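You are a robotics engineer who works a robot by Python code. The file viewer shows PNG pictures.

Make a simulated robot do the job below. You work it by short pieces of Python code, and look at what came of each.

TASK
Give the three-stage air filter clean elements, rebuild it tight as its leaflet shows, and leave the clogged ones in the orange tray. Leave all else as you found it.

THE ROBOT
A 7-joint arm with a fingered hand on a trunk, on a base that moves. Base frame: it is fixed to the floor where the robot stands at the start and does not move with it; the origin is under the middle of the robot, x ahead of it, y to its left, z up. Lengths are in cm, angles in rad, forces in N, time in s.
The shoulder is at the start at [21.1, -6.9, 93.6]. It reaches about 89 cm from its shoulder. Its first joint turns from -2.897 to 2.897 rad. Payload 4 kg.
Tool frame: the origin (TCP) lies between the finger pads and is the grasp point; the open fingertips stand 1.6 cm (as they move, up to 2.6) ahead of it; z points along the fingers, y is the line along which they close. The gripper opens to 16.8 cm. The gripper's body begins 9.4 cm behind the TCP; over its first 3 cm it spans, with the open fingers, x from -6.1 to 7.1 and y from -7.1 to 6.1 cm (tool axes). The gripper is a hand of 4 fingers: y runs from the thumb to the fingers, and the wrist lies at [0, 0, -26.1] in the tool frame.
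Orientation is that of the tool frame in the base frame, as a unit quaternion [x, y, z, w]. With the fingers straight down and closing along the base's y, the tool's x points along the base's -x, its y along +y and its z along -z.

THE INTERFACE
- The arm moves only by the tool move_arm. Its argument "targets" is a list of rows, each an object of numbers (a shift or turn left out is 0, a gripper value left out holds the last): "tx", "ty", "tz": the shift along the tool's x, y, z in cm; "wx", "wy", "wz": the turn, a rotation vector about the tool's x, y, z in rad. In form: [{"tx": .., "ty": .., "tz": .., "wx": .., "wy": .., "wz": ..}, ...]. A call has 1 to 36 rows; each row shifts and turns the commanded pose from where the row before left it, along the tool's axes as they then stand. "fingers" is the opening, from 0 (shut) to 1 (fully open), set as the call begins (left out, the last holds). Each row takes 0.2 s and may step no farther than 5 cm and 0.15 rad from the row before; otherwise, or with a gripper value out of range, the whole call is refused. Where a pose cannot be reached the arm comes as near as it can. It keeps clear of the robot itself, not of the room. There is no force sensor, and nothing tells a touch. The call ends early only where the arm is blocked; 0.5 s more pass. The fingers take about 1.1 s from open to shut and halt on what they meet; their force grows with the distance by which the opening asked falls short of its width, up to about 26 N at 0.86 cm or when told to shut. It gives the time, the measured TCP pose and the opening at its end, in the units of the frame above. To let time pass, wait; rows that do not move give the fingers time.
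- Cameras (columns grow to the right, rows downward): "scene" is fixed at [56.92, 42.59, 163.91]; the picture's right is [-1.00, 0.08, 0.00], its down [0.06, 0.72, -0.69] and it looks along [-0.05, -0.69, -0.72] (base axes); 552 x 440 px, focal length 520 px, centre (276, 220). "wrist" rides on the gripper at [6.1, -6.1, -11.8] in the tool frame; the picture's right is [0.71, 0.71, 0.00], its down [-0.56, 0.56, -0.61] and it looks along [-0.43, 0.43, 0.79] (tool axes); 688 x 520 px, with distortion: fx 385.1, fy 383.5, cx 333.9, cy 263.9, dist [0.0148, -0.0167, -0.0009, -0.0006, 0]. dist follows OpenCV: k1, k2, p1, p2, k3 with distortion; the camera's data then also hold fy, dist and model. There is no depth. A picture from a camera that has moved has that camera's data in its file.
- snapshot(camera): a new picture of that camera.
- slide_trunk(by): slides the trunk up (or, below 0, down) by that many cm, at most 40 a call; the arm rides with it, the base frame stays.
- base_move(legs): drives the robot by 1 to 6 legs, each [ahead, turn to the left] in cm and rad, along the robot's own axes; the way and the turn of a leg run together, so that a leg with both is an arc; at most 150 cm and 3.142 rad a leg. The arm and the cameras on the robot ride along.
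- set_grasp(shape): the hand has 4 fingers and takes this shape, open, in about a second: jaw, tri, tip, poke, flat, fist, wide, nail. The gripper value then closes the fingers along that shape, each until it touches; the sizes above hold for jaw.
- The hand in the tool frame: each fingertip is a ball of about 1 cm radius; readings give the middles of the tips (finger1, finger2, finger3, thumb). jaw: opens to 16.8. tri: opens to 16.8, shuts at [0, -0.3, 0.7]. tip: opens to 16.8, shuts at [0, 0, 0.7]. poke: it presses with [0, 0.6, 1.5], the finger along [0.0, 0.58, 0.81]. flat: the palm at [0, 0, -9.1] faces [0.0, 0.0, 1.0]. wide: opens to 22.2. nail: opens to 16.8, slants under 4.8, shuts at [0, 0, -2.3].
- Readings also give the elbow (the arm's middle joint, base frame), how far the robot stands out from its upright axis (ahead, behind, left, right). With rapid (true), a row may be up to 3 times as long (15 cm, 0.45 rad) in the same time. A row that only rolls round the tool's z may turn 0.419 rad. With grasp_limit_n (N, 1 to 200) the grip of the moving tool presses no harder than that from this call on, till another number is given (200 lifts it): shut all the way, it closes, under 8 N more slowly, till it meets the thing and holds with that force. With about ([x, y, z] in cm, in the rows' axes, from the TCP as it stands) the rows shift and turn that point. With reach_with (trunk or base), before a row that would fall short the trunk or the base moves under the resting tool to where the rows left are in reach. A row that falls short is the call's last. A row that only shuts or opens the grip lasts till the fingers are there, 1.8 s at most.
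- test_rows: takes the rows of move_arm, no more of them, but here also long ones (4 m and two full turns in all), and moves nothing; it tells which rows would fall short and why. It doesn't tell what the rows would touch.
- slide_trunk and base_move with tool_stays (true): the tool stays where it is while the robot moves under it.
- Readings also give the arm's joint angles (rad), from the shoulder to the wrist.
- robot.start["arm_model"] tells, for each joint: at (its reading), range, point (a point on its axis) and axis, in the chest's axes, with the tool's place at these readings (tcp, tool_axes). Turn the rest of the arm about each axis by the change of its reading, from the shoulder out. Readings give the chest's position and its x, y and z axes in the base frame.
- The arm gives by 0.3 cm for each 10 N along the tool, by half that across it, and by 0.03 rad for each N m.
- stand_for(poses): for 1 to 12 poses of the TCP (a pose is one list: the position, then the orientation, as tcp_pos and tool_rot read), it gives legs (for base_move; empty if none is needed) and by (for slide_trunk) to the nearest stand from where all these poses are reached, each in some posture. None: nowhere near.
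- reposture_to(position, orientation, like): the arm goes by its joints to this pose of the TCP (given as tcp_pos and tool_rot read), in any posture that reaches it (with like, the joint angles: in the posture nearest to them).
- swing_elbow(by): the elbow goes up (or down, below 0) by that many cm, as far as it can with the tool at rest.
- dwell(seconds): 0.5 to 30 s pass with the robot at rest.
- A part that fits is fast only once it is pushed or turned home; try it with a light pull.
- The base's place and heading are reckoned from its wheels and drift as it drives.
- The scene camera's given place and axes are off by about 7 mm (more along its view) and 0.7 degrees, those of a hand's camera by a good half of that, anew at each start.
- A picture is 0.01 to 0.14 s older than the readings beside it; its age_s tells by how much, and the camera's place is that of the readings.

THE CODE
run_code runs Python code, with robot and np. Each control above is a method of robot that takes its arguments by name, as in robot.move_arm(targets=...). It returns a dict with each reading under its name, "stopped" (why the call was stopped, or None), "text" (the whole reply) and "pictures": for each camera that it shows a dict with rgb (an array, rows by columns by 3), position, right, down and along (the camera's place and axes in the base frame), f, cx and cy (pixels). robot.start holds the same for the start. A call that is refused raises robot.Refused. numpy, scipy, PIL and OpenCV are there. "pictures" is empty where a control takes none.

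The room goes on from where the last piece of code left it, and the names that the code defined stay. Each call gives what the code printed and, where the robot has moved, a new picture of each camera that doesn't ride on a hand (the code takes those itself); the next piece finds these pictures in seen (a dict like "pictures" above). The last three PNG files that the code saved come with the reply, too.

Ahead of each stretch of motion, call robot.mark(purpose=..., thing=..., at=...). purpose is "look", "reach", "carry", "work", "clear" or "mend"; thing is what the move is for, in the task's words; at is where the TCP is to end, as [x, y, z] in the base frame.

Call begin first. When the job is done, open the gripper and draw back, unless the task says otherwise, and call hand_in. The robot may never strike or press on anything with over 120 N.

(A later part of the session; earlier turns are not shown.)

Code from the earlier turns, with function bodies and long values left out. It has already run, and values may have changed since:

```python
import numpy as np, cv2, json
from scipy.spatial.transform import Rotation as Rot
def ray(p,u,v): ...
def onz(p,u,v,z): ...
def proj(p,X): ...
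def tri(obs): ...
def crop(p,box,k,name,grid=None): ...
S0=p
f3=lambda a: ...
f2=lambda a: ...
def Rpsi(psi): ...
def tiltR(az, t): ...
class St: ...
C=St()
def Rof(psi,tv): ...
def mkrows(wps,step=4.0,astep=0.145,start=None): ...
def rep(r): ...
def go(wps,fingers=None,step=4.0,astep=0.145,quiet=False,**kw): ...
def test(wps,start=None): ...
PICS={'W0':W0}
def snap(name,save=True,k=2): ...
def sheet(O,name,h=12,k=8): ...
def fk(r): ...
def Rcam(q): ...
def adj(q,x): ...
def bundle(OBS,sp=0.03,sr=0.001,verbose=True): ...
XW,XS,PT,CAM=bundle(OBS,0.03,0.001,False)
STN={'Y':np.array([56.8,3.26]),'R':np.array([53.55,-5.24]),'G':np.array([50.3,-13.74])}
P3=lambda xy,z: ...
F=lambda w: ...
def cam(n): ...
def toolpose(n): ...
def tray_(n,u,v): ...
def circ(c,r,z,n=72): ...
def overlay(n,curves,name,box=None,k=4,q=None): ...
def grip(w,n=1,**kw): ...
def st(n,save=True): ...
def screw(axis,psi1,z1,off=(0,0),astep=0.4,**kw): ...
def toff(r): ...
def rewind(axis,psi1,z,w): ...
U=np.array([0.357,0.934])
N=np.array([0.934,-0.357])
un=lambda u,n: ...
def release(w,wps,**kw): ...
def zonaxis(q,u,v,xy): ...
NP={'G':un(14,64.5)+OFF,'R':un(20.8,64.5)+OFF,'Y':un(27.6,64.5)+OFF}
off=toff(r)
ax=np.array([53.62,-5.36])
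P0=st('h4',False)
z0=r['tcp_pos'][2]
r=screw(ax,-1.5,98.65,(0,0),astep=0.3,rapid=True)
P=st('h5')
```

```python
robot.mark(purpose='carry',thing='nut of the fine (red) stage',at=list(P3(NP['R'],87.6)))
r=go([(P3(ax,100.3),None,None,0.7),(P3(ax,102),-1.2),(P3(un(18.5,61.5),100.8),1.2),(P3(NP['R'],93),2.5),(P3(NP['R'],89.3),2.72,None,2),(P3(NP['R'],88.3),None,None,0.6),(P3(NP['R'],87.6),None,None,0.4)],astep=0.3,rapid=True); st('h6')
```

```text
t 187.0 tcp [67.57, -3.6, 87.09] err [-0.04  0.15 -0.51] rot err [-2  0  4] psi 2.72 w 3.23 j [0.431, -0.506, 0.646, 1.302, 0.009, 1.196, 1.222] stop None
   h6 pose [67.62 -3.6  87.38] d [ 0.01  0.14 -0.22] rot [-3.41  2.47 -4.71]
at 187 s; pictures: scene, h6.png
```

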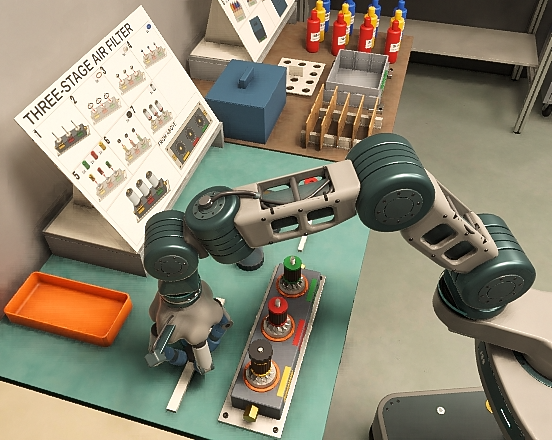

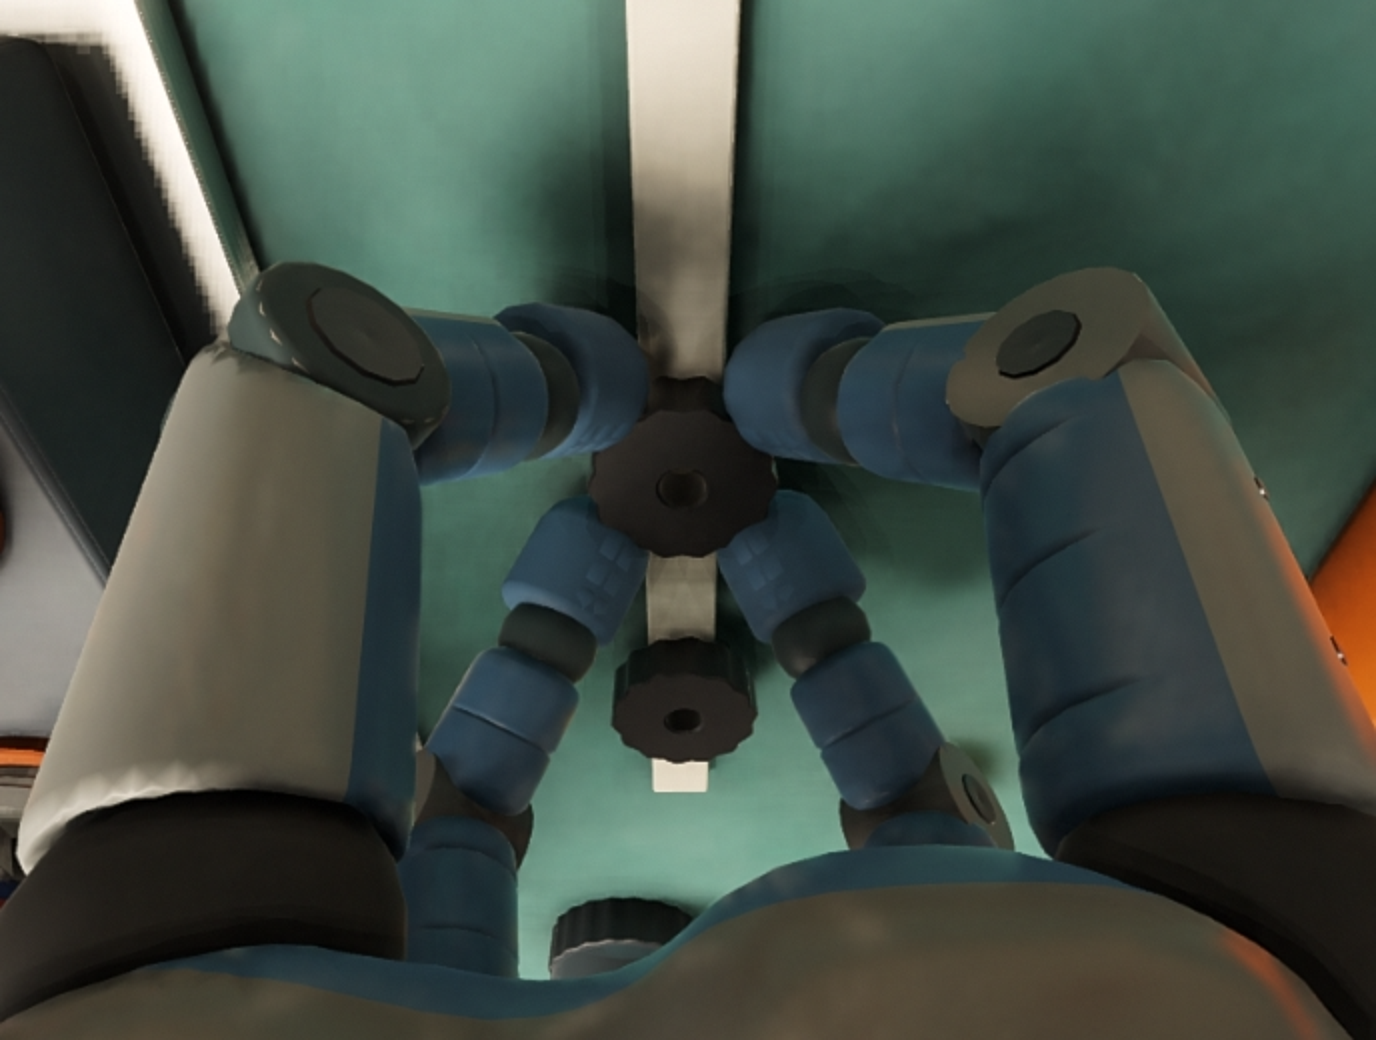

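```python
print(tri([(cam('h6'),f2(682),f2(719)),(cam('g3'),f2(688),f2(388))]))
r=go([(P3(NP['R'],87.45),None)])
robot.mark(purpose='clear',thing='nut of the fine (red) stage',at=list(P3(NP['R'],91.5)))
release(4.5,[(P3(NP['R'],91.5),2.72,None,2)],n=1); st('h7',False)
ax=np.array([56.78,3.12])
robot.mark(purpose='reach',thing='nut of the coarse (yellow) stage',at=list(P3(ax,97.9)))
r=go([(P3(un(22,62),100.5),3.5),(P3(ax,101.8),4.5),(P3(ax,97.9),4.55,None,1.4)],astep=0.3,rapid=True); st('i1')
robot.mark(purpose='work',thing='nut of the coarse (yellow) stage',at=list(P3(ax,98.6)))
r=grip(0); off=toff(r); print(off); st('i2',False)
r=screw(ax,3.95,97.95,(0,0),astep=0.15)
r=screw(ax,-1.9,98.1,(0,0),astep=0.3,rapid=True); st('i3'); print(r['fingertips'])
```

```text
(array([ 65.11, -10.17,  87.25]), [0.05, 0.05])
t 187.7 tcp [67.44, -3.54, 87.21] err [-0.17  0.21 -0.24] rot err [-2  0  4] psi 2.72 w 3.24 j [0.433, -0.508, 0.642, 1.309, 0.01, 1.19, 1.222] stop None
t 189.8 tcp [67.42, -3.72, 91.09] err [-0.19  0.03 -0.41] rot err [ 0 -2  7] psi 2.72 w 4.57 j [0.408, -0.476, 0.595, 1.244, 0.012, 1.304, 1.211] stop None
   h7 pose [67.51 -3.61 91.3 ] d [-0.09  0.13 -0.2 ] rot [-1.64  0.78 -4.53]
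t 192.6 tcp [56.66, 3.19, 97.6] err [-0.12  0.07 -0.3 ] rot err [ 0 -3  4] psi 4.55 w 4.57 j [-0.127, 0.098, 0.073, 1.758, -0.007, 1.311, 3.021] stop None
   i1 pose [56.63  3.19 97.75] d [-0.15  0.07 -0.15] rot [ 2.38 -0.36 -3.24]
t 193.7 tcp [56.68, 3.28, 97.56] err [-0.1   0.16 -0.34] rot err [ 0 -3  4] psi 4.55 w 3.0 j [-0.127, 0.096, 0.075, 1.756, -0.007, 1.311, 3.019] stop None
  tips [[2.43, -0.04, 0.69], [0.02, 2.26, 0.54], [-2.41, -0.03, 0.6], [0.0, -2.4, 0.58]]
[ 0.01 -0.07]
   i2 pose [56.71  3.21 97.69] d [-0.07  0.09 -0.21] rot [ 2.93 -0.09 -2.78]
t 195.0 tcp [56.7, 3.27, 97.54] err [-0.08  0.15 -0.41] rot err [-4  2  2] psi 3.95 w 3.06 j [-0.054, -0.021, 0.077, 1.756, 0.016, 1.311, 2.442] stop None
t 201.1 tcp [56.61, 3.29, 97.86] err [-0.17  0.17 -0.24] rot err [ 0 -3  1] psi -1.90 w 3.03 j [1.054, -1.442, 0.569, 1.049, -0.044, 1.522, -3.037] stop None
   i3 pose [56.7   3.42 97.76] d [-0.08  0.3  -0.34] rot [ 3.    0.55 -2.67]
[[2.29, 0.08, 0.66], [0.02, 2.26, 0.54], [-2.4, -0.02, 0.58], [0.0, -2.4, 0.58]]
at 201 s; pictures: scene, i1.png, i3.png
```

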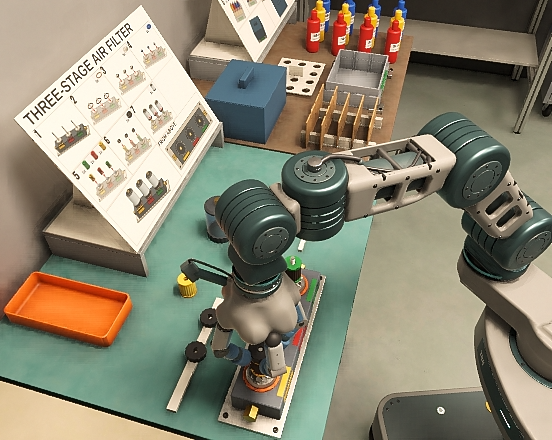

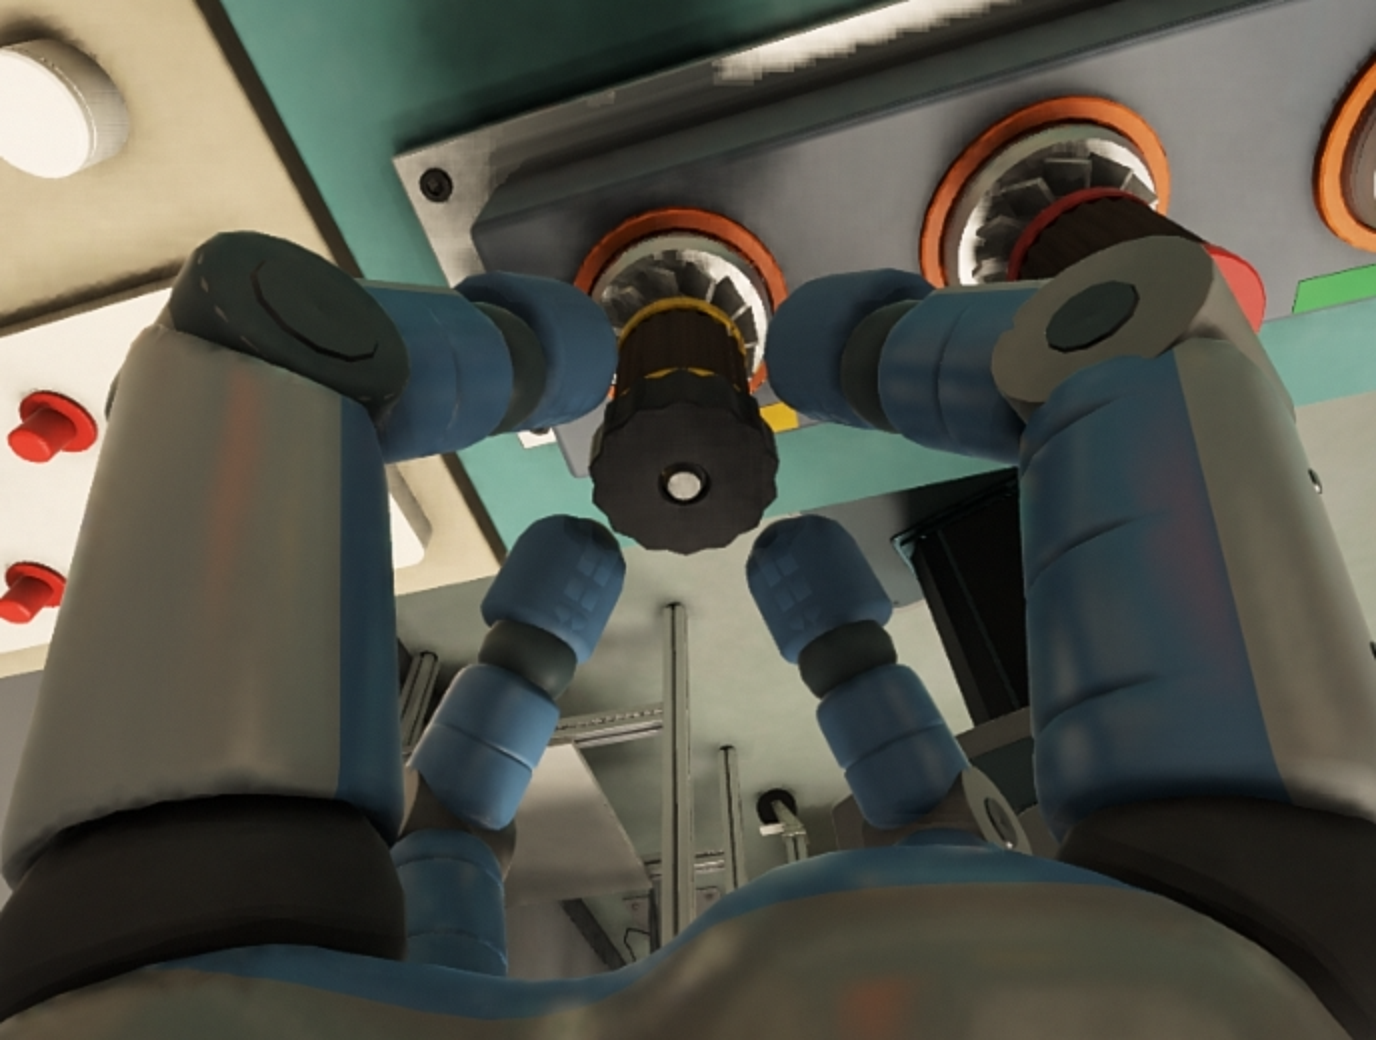

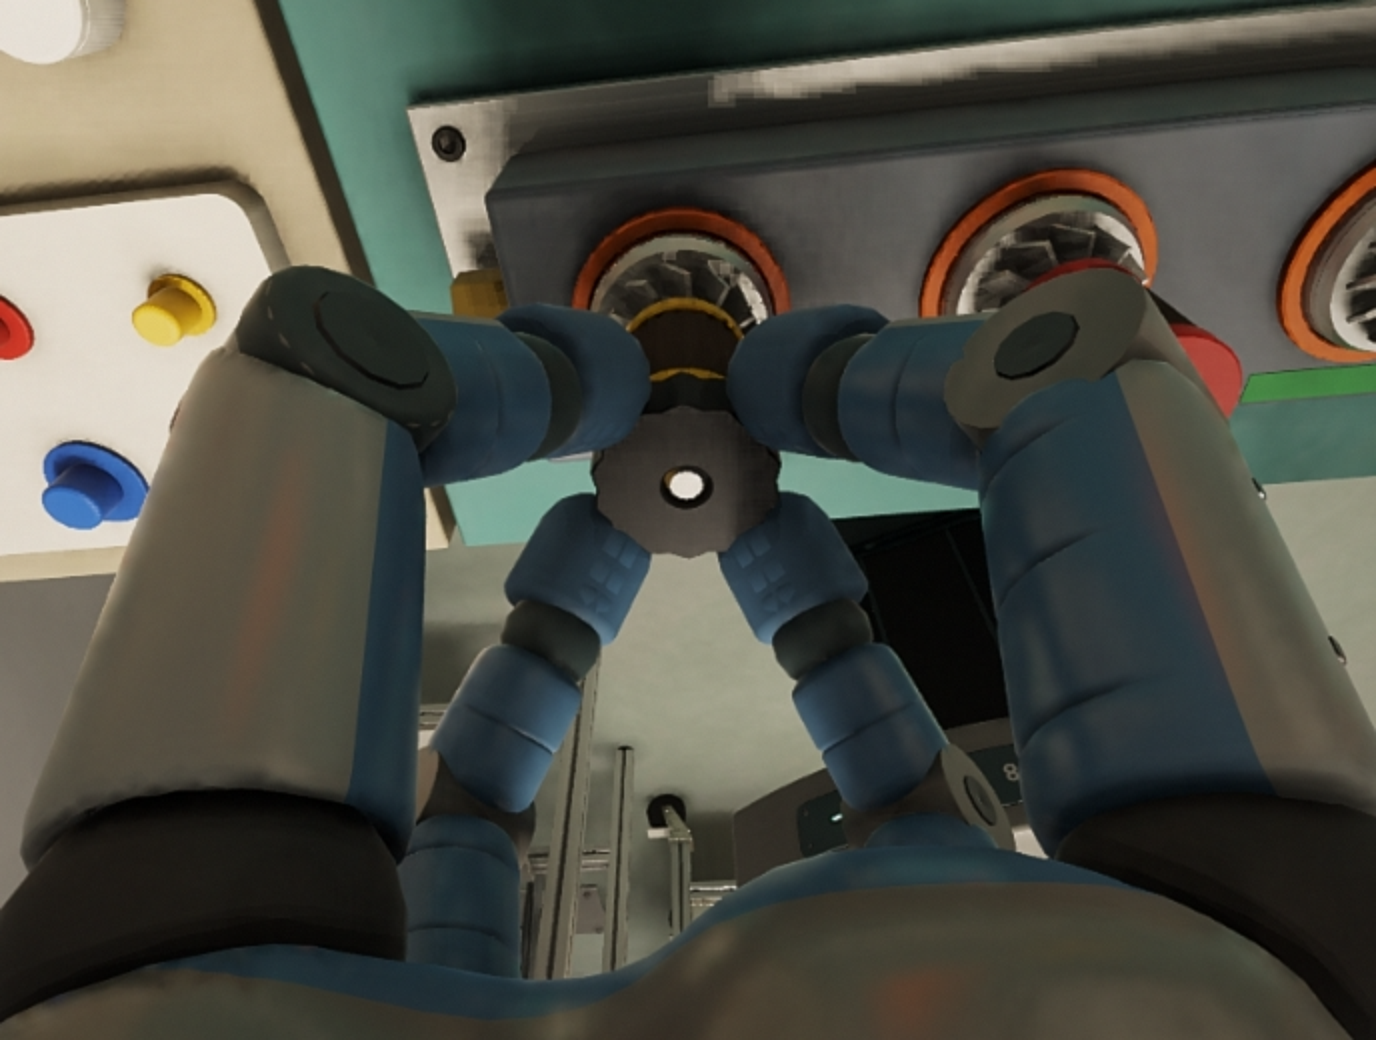

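```python
rewind(ax,-1.9+2*np.pi,97.95,4.5); r=grip(0)
r=screw(ax,-2.05,98.15,(0,0),astep=0.3,rapid=True)
rewind(ax,-2.05+2*np.pi+0.5236,98.05,4.5); r=grip(0); P0=st('i4',False); z0=r['tcp_pos'][2]
r=screw(ax,-1.65,98.55,(0,0),astep=0.3,rapid=True); P=st('i5')
print('rise',(r['tcp_pos'][2]-z0+P[2]-P0[2])/2)
```

```text
t 206.5 tcp [56.61, 3.38, 97.62] err [-0.17  0.26 -0.33] rot err [-3  0  1] psi 4.38 w 4.43 j [0.827, -1.372, 0.625, 0.949, 1.234, 1.571, 2.122] stop None
t 207.6 tcp [56.63, 3.34, 97.61] err [-0.15  0.22 -0.34] rot err [-4  1  1] psi 4.38 w 2.91 j [0.827, -1.37, 0.625, 0.951, 1.234, 1.571, 2.122] stop None
  tips [[2.42, -0.01, 0.69], [-0.01, 2.39, 0.66], [-2.39, 0.0, 0.68], [-0.03, -2.48, 0.76]]
t 212.5 tcp [56.69, 3.36, 97.61] err [-0.09  0.24 -0.54] rot err [-1  5 -3] psi -2.05 w 2.97 j [0.904, -1.136, 0.642, 0.925, -1.115, 1.576, -2.276] stop None
t 217.4 tcp [56.61, 3.42, 97.81] err [-0.17  0.3  -0.24] rot err [  5 -11  11] psi 4.76 w 4.67 j [0.988, -1.518, 0.674, 0.883, 0.997, 1.578, 2.73] stop None
t 219.7 tcp [56.63, 3.38, 97.64] err [-0.15  0.26 -0.41] rot err [ 1 -4  1] psi 4.76 w 3.21 j [0.977, -1.51, 0.665, 0.902, 0.991, 1.573, 2.728] stop None
  tips [[2.47, 0.05, 0.66], [-0.07, 2.33, 0.61], [-2.29, 0.01, 0.61], [0.02, -2.24, 0.53]]
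   i4 pose [56.81  3.41 97.85] d [ 0.03  0.29 -0.2 ] rot [ 4.01 -1.7   0.01]
t 224.6 tcp [56.54, 3.31, 98.38] err [-0.24  0.19 -0.17] rot err [ 7 -4  1] psi -1.65 w 3.23 j [0.929, -1.171, 0.625, 0.939, -1.026, 1.569, -1.953] stop None
   i5 pose [56.65  3.31 98.43] d [-0.13  0.19 -0.12] rot [ 3.31 -6.29  1.08]
rise 0.6608252325473174
at 225 s; pictures: scene, i5.png
```

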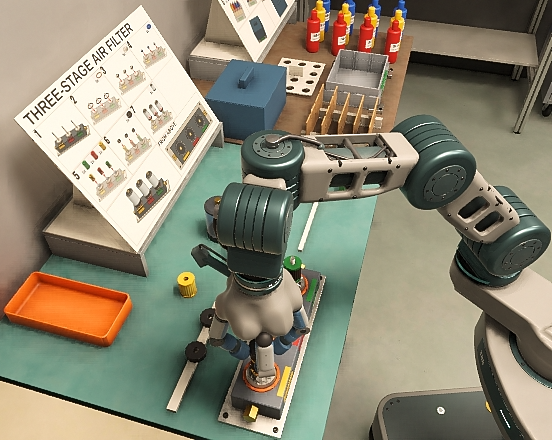

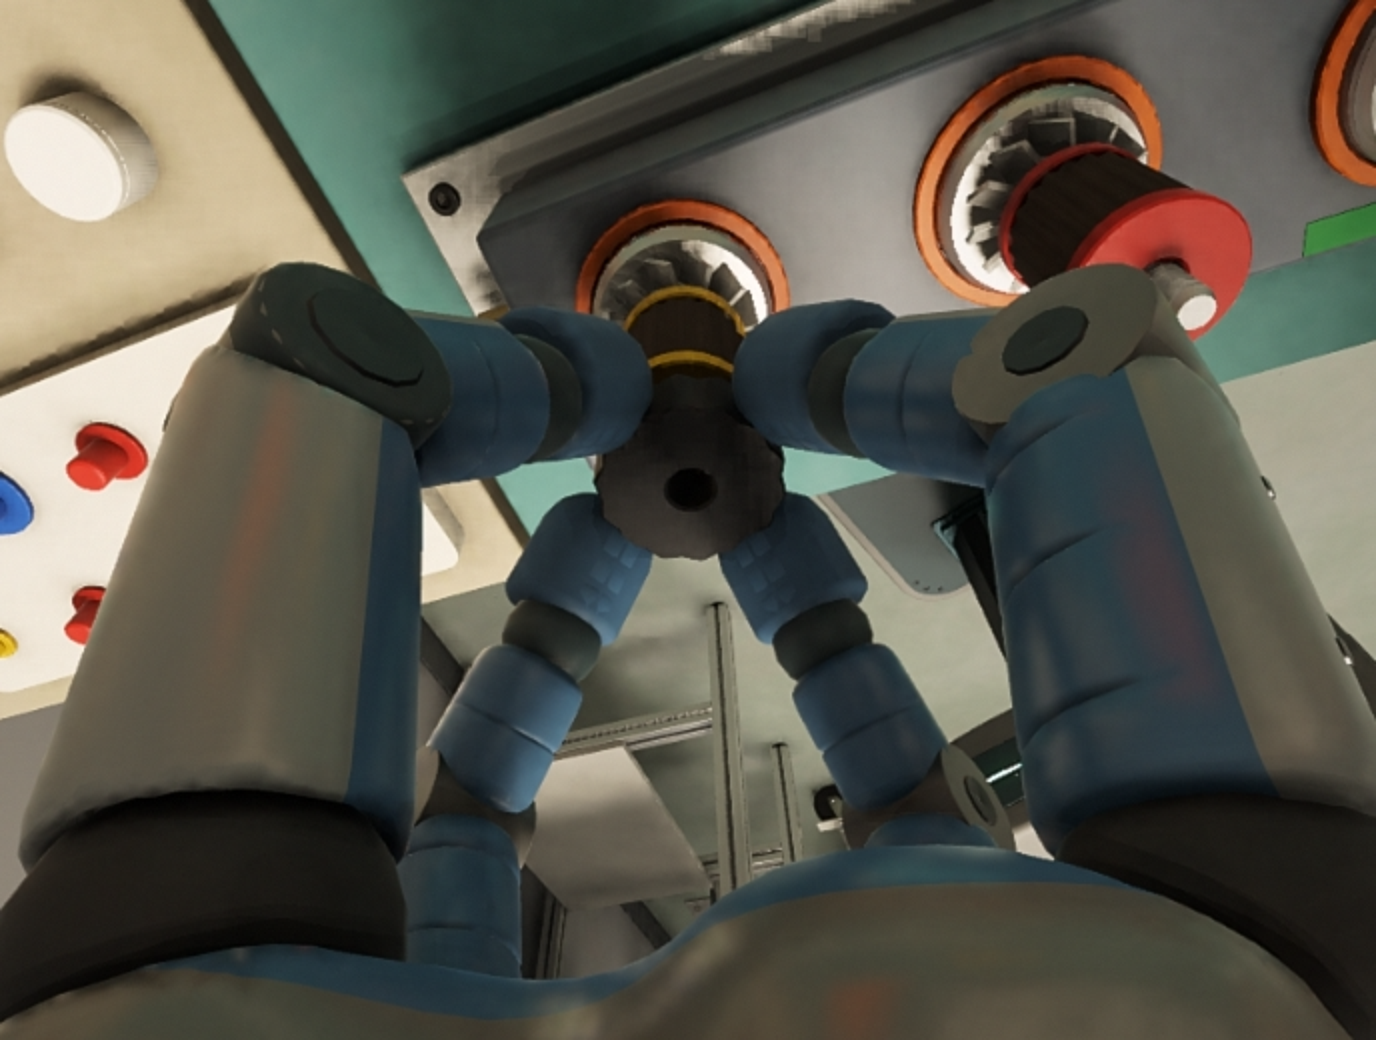

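```python
robot.mark(purpose='carry',thing='nut of the coarse (yellow) stage',at=list(P3(NP['Y'],87.45)))
r=go([(P3(ax,100.3),None,None,0.7),(P3(ax,101.8),-1.45),(P3(un(26,61.5),100.5),-0.8),(P3(NP['Y'],93),-0.42),(P3(NP['Y'],89.3),None,None,2),(P3(NP['Y'],88.2),None,None,0.6),(P3(NP['Y'],87.45),None,None,0.4)],astep=0.15); st('i6')
crop(S0,(0,260,145,355),10,'trs.png',10); crop(PICS['a1'],(255,335,340,440),10,'tra.png',10)
```

```text
t 228.8 tcp [69.96, 2.84, 87.06] err [-0.08  0.23 -0.39] rot err [-2  2  3] psi -0.42 w 3.24 j [0.096, -0.187, 0.691, 1.22, -0.005, 1.232, -1.892] stop None
   i6 pose [70.07  2.81 87.22] d [ 0.04  0.2  -0.23] rot [ 0.95  1.13 -1.74]
at 229 s; pictures: scene, i6.png, trs.png, tra.png
```

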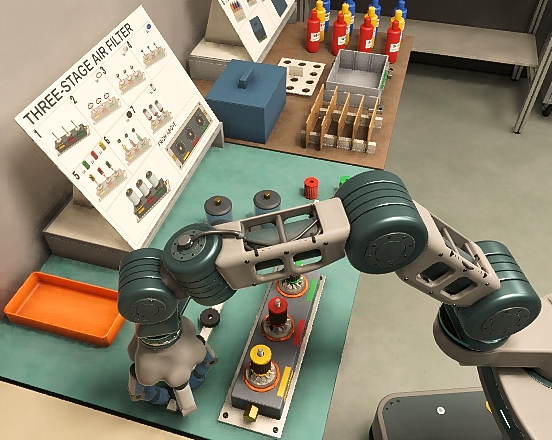

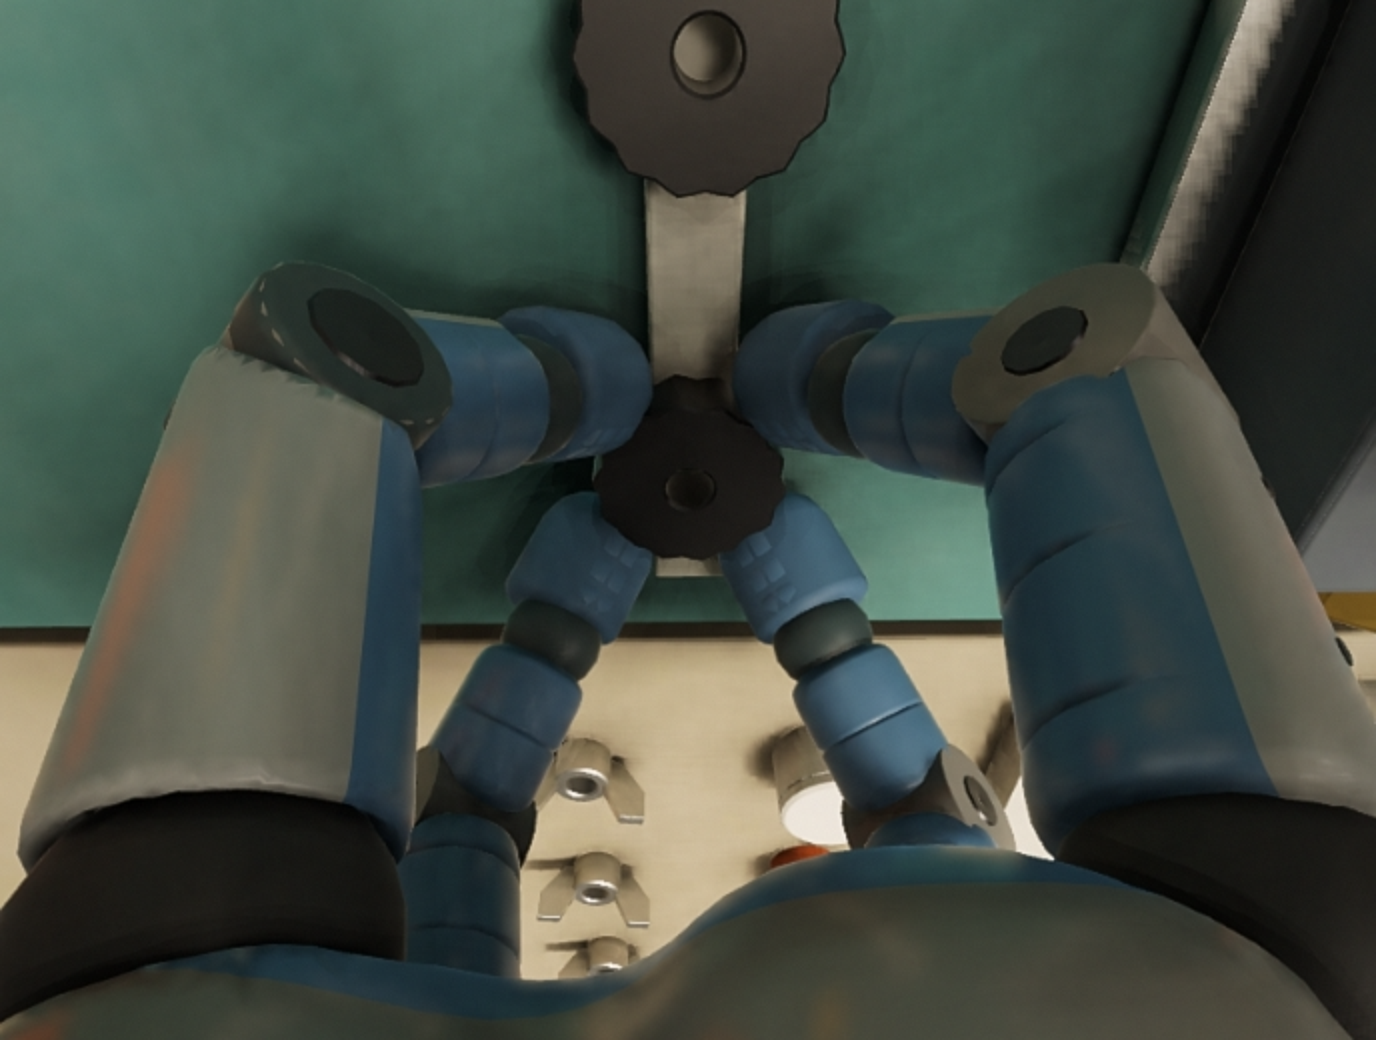

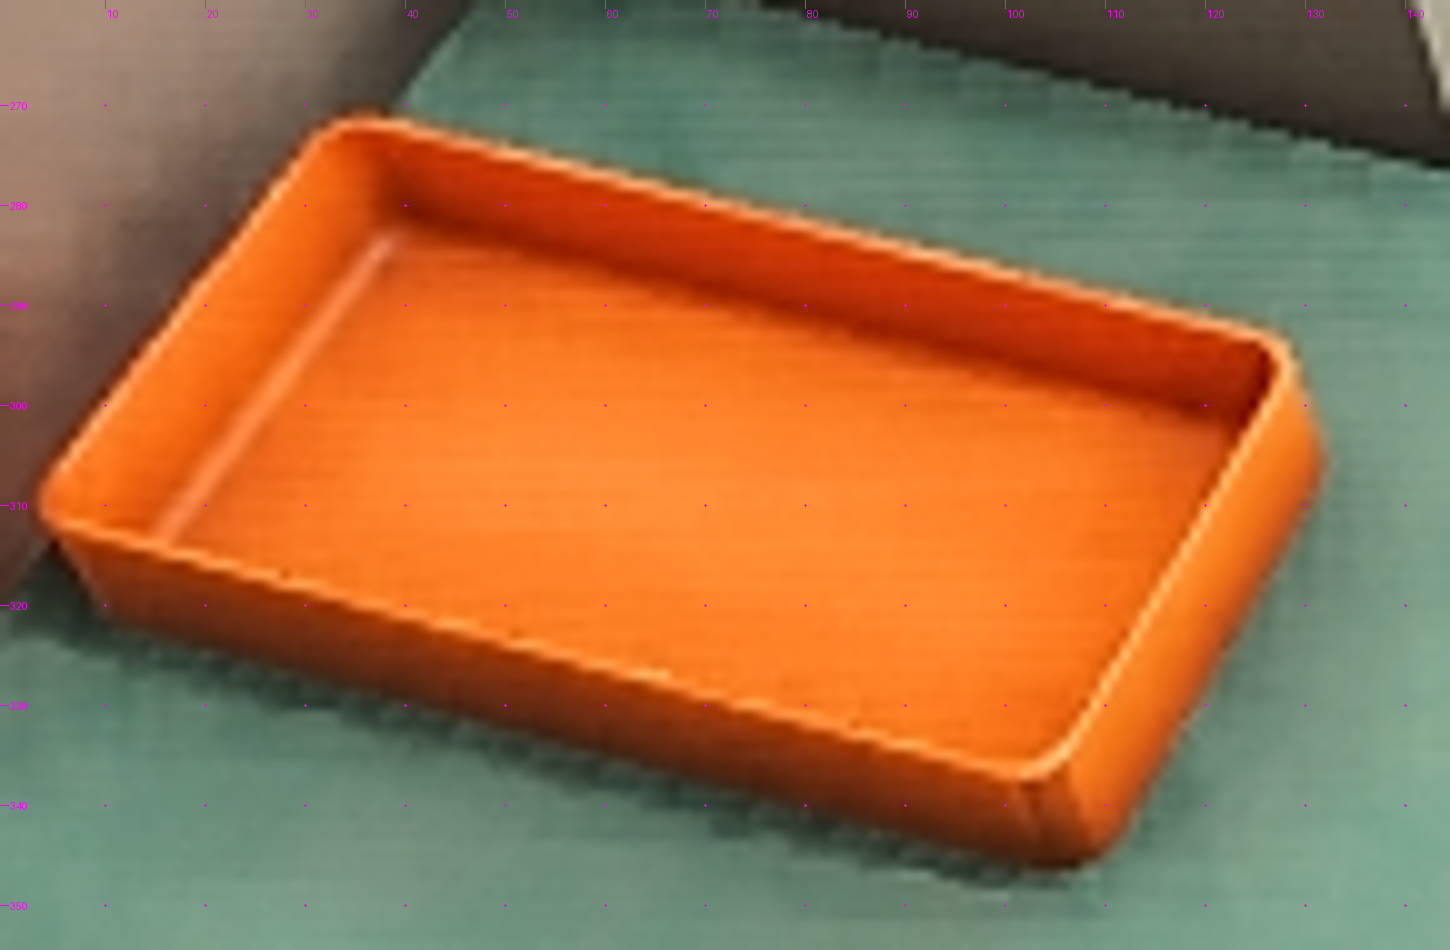

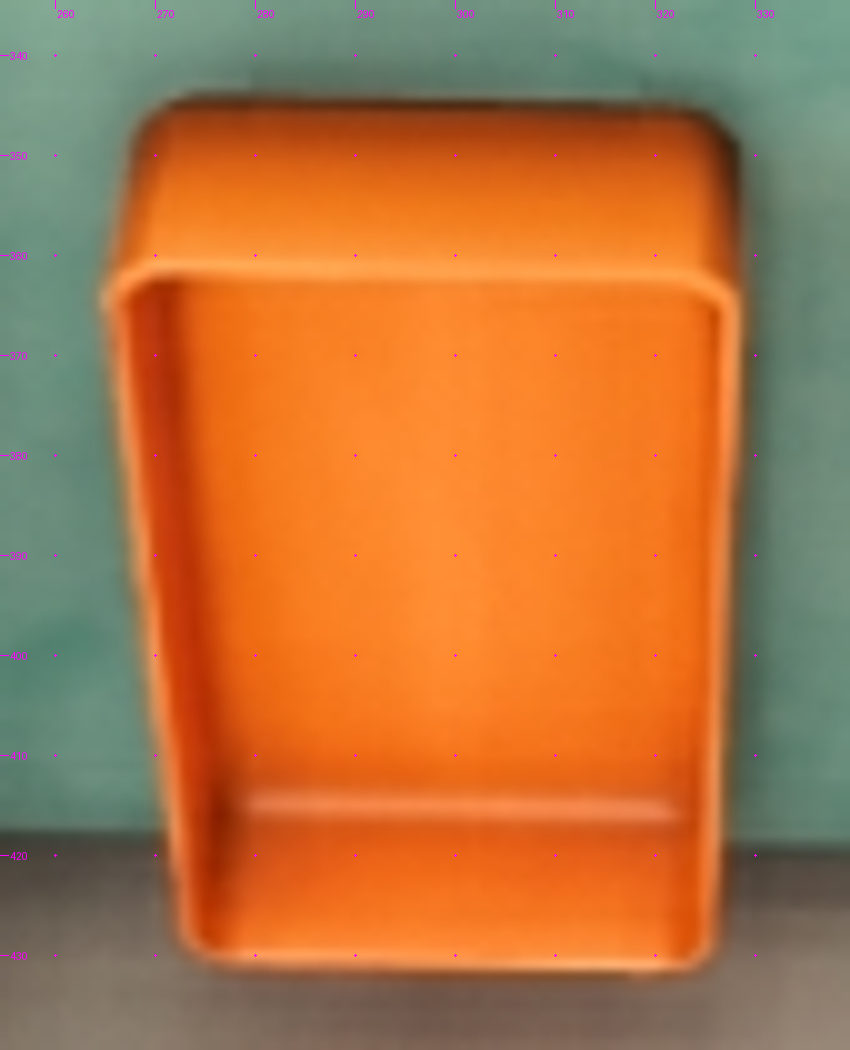

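```python
Sc=adj(S0,XS)
for a,b in (((130.5,293.5),(265.5,361)),((104.5,338),(328,362.3)),((1.5,311),(325.5,431)),((33,270.5),(273,430))):
    X,e=tri([(Sc,*a),(cam('a1'),*b)]); print(X,round(X[:2]@U,1),round(X[:2]@N,1),e)
azN=np.arctan2(N[1],N[0])
def tv(t,az=azN): return np.array([np.sin(az),-np.cos(az),0.])*t
for n_ in (84,89,94):
  for t in (0,0.2,0.3,0.4,0.5,0.6):
    print(n_,t,test([(P3(un(20,66),96),1.15),(P3(un(18.5,n_-1),94),1.15,tv(t)),(P3(un(18.5,n_),88.8),1.15,tv(t))])[:230].replace('\n',' | '))
```

```text
[ 79.17 -15.01  88.53] 14.2 79.3 [0.09, 0.09]
[82.5  -6.27 88.39] 23.6 79.3 [0.02, 0.02]
[101.34 -13.24  88.23] 23.8 99.4 [0.07, 0.07]
[ 98.16 -22.22  88.11] 14.3 99.6 [0.04, 0.04]
84 0 would fall short: row 2, 3 (row 2: the arm can't take that pose from this posture; short by 11.2 cm and 0.0 rad; no clear posture reaches the last pose from here; it does with the base 10.0 cm ahead and 0.0 to the left; it does wi
84 0.2 would fall short: row 2, 3 (row 2: the arm can't take that pose from this posture; short by 11.8 cm and 0.14 rad; no clear posture reaches the last pose from here; it does with the base 10.0 cm ahead and 0.0 to the left; it does w
84 0.3 would fall short: row 2, 3 (row 2: the arm can't take that pose from this posture; short by 8.8 cm and 0.14 rad; no clear posture reaches the last pose from here; it does with the base 10.0 cm ahead and 0.0 to the left; it does wi
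84 0.4 every row is in reach | fingertips at the last pose, as now bent (base frame): [[84.2, -10.5, 87.1], [87.1, -11.7, 88.5], [85.9, -14.7, 88.5], [83.1, -13.7, 87.3]]
84 0.5 every row is in reach | fingertips at the last pose, as now bent (base frame): [[84.3, -10.5, 87.0], [87.1, -11.7, 88.6], [85.9, -14.7, 88.6], [83.2, -13.7, 87.2]]
84 0.6 every row is in reach | fingertips at the last pose, as now bent (base frame): [[84.5, -10.6, 86.9], [87.0, -11.7, 88.8], [85.9, -14.7, 88.8], [83.3, -13.7, 87.1]]
89 0 would fall short: row 2, 3 (row 2: the arm can't take that pose from this posture; short by 16.3 cm and 0.0 rad; no clear posture reaches the last pose from here; it does with the base 20.0 cm ahead and 0.0 to the left; with reach
89 0.2 would fall short: row 2, 3 (row 2: the arm can't take that pose from this posture; short by 14.3 cm and 0.122 rad; no clear posture reaches the last pose from here; it does with the base 10.0 cm ahead and 0.0 to the left; it does 
89 0.3 would fall short: row 2, 3 (row 2: the arm can't take that pose from this posture; short by 12.9 cm and 0.175 rad; no clear posture reaches the last pose from here; it does with the base 10.0 cm ahead and 0.0 to the left; it does 
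89 0.4 would fall short: row 2, 3 (row 2: the arm can't take that pose from this posture; short by 13.6 cm and 0.244 rad; no clear posture reaches the last pose from here; it does with the base 10.0 cm ahead and 0.0 to the left; it does 
89 0.5 would fall short: row 2, 3 (row 2: the arm can't take that pose from this posture; short by 8.7 cm and 0.192 rad; no clear posture reaches the last pose from here; it does with the base 10.0 cm ahead and 0.0 to the left; it does w
89 0.6 every row is in reach | fingertips at the last pose, as now bent (base frame): [[89.1, -12.3, 86.9], [91.7, -13.5, 88.8], [90.5, -16.5, 88.8], [88.0, -15.5, 87.1]]
94 0 would fall short: row 2, 3 (row 2: the arm can't take that pose from this posture; short by 21.4 cm and 0.0 rad; no clear posture reaches the last pose from here; it does with the base 20.0 cm ahead and 0.0 to the left; with reach
94 0.2 would fall short: row 2, 3 (row 2: the arm can't take that pose from this posture; short by 19.9 cm and 0.157 rad; no clear posture reaches the last pose from here; it does with the base 20.0 cm ahead and 0.0 to the left; with rea
94 0.3 would fall short: row 2, 3 (row 2: the arm can't take that pose from this posture; short by 18.9 cm and 0.192 rad; no clear posture reaches the last pose from here; it does with the base 20.0 cm ahead and 0.0 to the left; it does 
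94 0.4 would fall short: row 2, 3 (row 2: the arm can't take that pose from this posture; short by 17.8 cm and 0.244 rad; no clear posture reaches the last pose from here; it does with the base 10.0 cm ahead and 0.0 to the left; it does 
94 0.5 would fall short: row 2, 3 (row 2: the arm can't take that pose from this posture; short by 19.3 cm and 0.349 rad; no clear posture reaches the last pose from here; it does with the base 10.0 cm ahead and 0.0 to the left; it does 
94 0.6 would fall short: row 2, 3 (row 2: the arm can't take that pose from this posture; short by 14.8 cm and 0.314 rad; no clear posture reaches the last pose from here; it does with the base 10.0 cm ahead and 0.0 to the left; it does
at 229 s; pictures: scene
```

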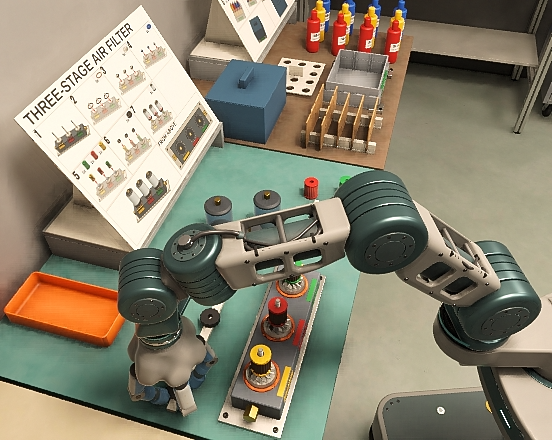

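```python
PICS['S3']=robot.snapshot(camera='scene')['pictures']['scene']
j1=C.last['joint angles'][0]; j2p=np.array([6.05+16.6*np.cos(j1),-16.6*np.sin(j1)]); print(j2p,j2p@N)
edge=np.array([P3(un(u,40.75),85) for u in np.arange(-35,33,0.5)])
print(PT['tc'][:2]@N)
overlay('S3',[circ(j2p,6.5,z) for z in (86,92)]+[edge],'ov.png',(330,200,552,440),6)
Q=lambda psi,t: Rot.from_matrix(Rof(psi,tv(t))).as_quat().tolist()
for t in (0.15,0.25,0.35):
    print(t,robot.stand_for(poses=[list(P3(un(19,91.3-3.3*np.sin(t)),89.3))+Q(1.15,t),list(P3(un(19,89-3.3*np.sin(t)),94))+Q(1.15,t),list(P3(STN['G'],103))+Q(1.15,0)])['text'])
```

```text
[22.57 -1.59] 21.65175232598657
40.77386052831866
0.15 legs: [[0.0, 0.321], [23.72, 0.0], [0.0, -0.321]]
by: 0.0
0.25 legs: [[0.0, 0.321], [23.72, 0.0], [0.0, -0.321]]
by: 0.0
0.35 legs: [[15.0, 0.0]]
by: 0.0
at 229 s; pictures: scene, ov.png
```

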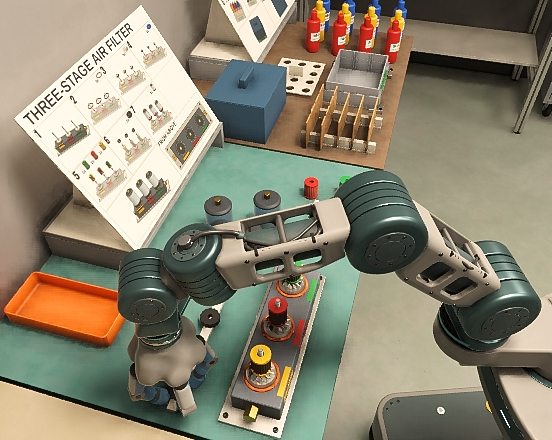

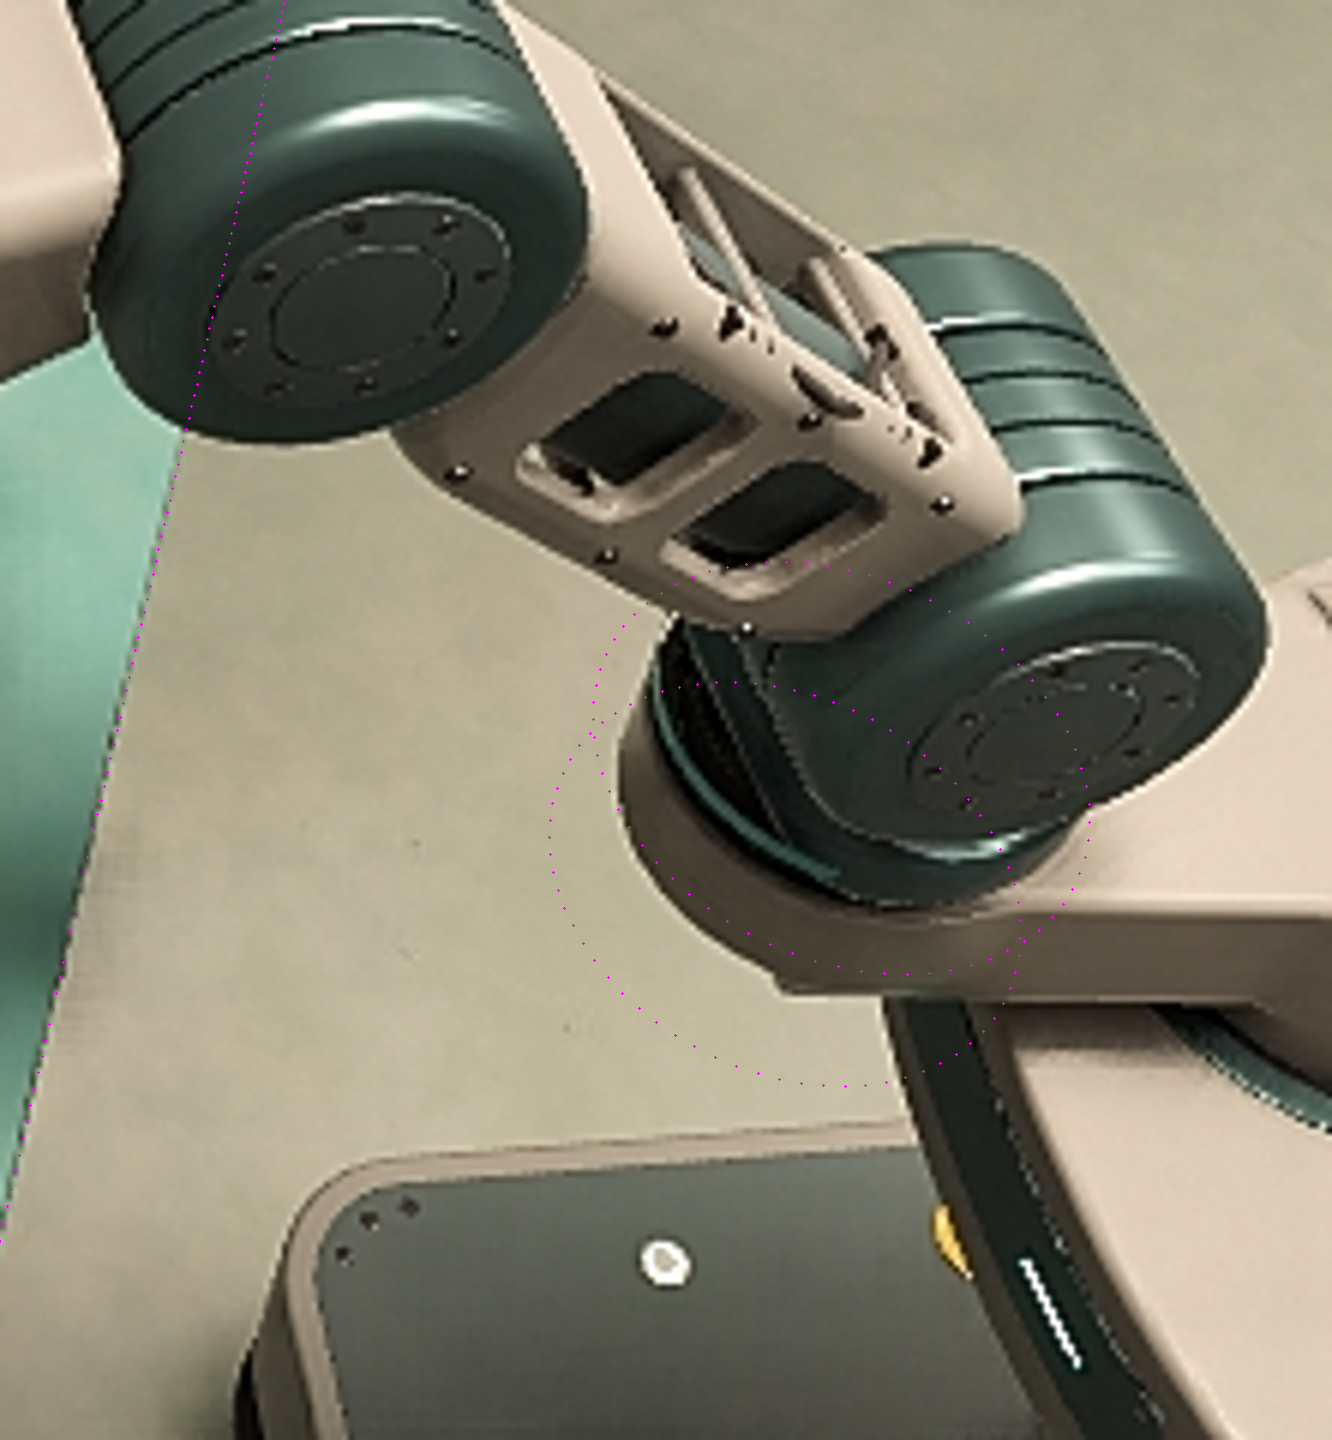

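```python
robot.mark(purpose='clear',thing='nut of the coarse (yellow) stage',at=list(P3(NP['Y'],91.5)))
release(4.5,[(P3(NP['Y'],91.5),None,None,2)],n=1); st('i7',False)
ax=np.array([56.8,3.1])
robot.mark(purpose='reach',thing='clogged yellow element',at=list(P3(ax,96.2)))
r=go([(P3(un(26,62),100.5),0.3),(P3(ax,101.5),1.15)],astep=0.2,rapid=True); st('j0')
r=go([(P3(ax,96.2),None,None,1.8)])
r=grip(0,grasp_limit_n=12); st('j1')
robot.mark(purpose='carry',thing='clogged yellow element',at=list(P3(un(19,90.5),89.3)))
r=go([(P3(ax,97.2),None,None,0.5)]); 
if r['tcp_pos'][2]>96.6:
    r=go([(P3(ax,103.5),None,None,1.6)])
st('j2')
```

```text
t 230.9 tcp [69.86, 2.79, 91.02] err [-0.18  0.18 -0.48] rot err [-2  2  3] psi -0.42 w 4.54 j [0.089, -0.176, 0.653, 1.141, -0.007, 1.347, -1.894] stop None
   i7 pose [69.87  2.81 91.31] d [-0.17  0.21 -0.19] rot [ 1.66  0.71 -2.76]
t 233.2 tcp [56.79, 3.29, 101.05] err [-0.01  0.19 -0.45] rot err [-8 -5  8] psi 1.15 w 4.55 j [-0.12, 0.079, 0.063, 1.639, 0.009, 1.433, -0.38] stop None
   j0 pose [ 56.89   3.28 101.35] d [ 0.09  0.18 -0.15] rot [-2.65 -7.73 -3.83]
t 234.2 tcp [56.7, 3.22, 95.79] err [-0.1   0.12 -0.41] rot err [-3 -1  2] psi 1.15 w 4.55 j [-0.119, 0.08, 0.086, 1.798, 0.003, 1.255, -0.384] stop None
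t 235.5 tcp [56.62, 3.18, 95.86] err [-0.18  0.08 -0.34] rot err [-3 -1  2] psi 1.15 w 2.44 j [-0.119, 0.08, 0.084, 1.799, 0.003, 1.255, -0.384] stop None
  tips [[2.19, 0.03, 0.72], [0.02, 2.31, 0.71], [-2.24, 0.0, 0.68], [0.01, -2.11, 0.72]]
   j1 pose [56.7   3.2  95.83] d [-0.1   0.1  -0.37] rot [-0.62 -3.55 -0.31]
t 236.9 tcp [56.64, 3.13, 96.68] err [-0.16  0.03 -0.52] rot err [-3 -1  2] psi 1.15 w 2.47 j [-0.117, 0.08, 0.075, 1.777, 0.003, 1.286, -0.386] stop None
t 238.2 tcp [56.56, 3.33, 103.12] err [-0.24  0.23 -0.38] rot err [-2 -3  2] psi 1.15 w 2.51 j [-0.113, 0.068, 0.063, 1.571, 0.017, 1.503, -0.389] stop None
   j2 pose [ 56.82   3.38 103.21] d [ 0.02  0.28 -0.29] rot [-0.71 -2.78  0.05]
at 238 s; pictures: scene, j0.png, j1.png, j2.png
```

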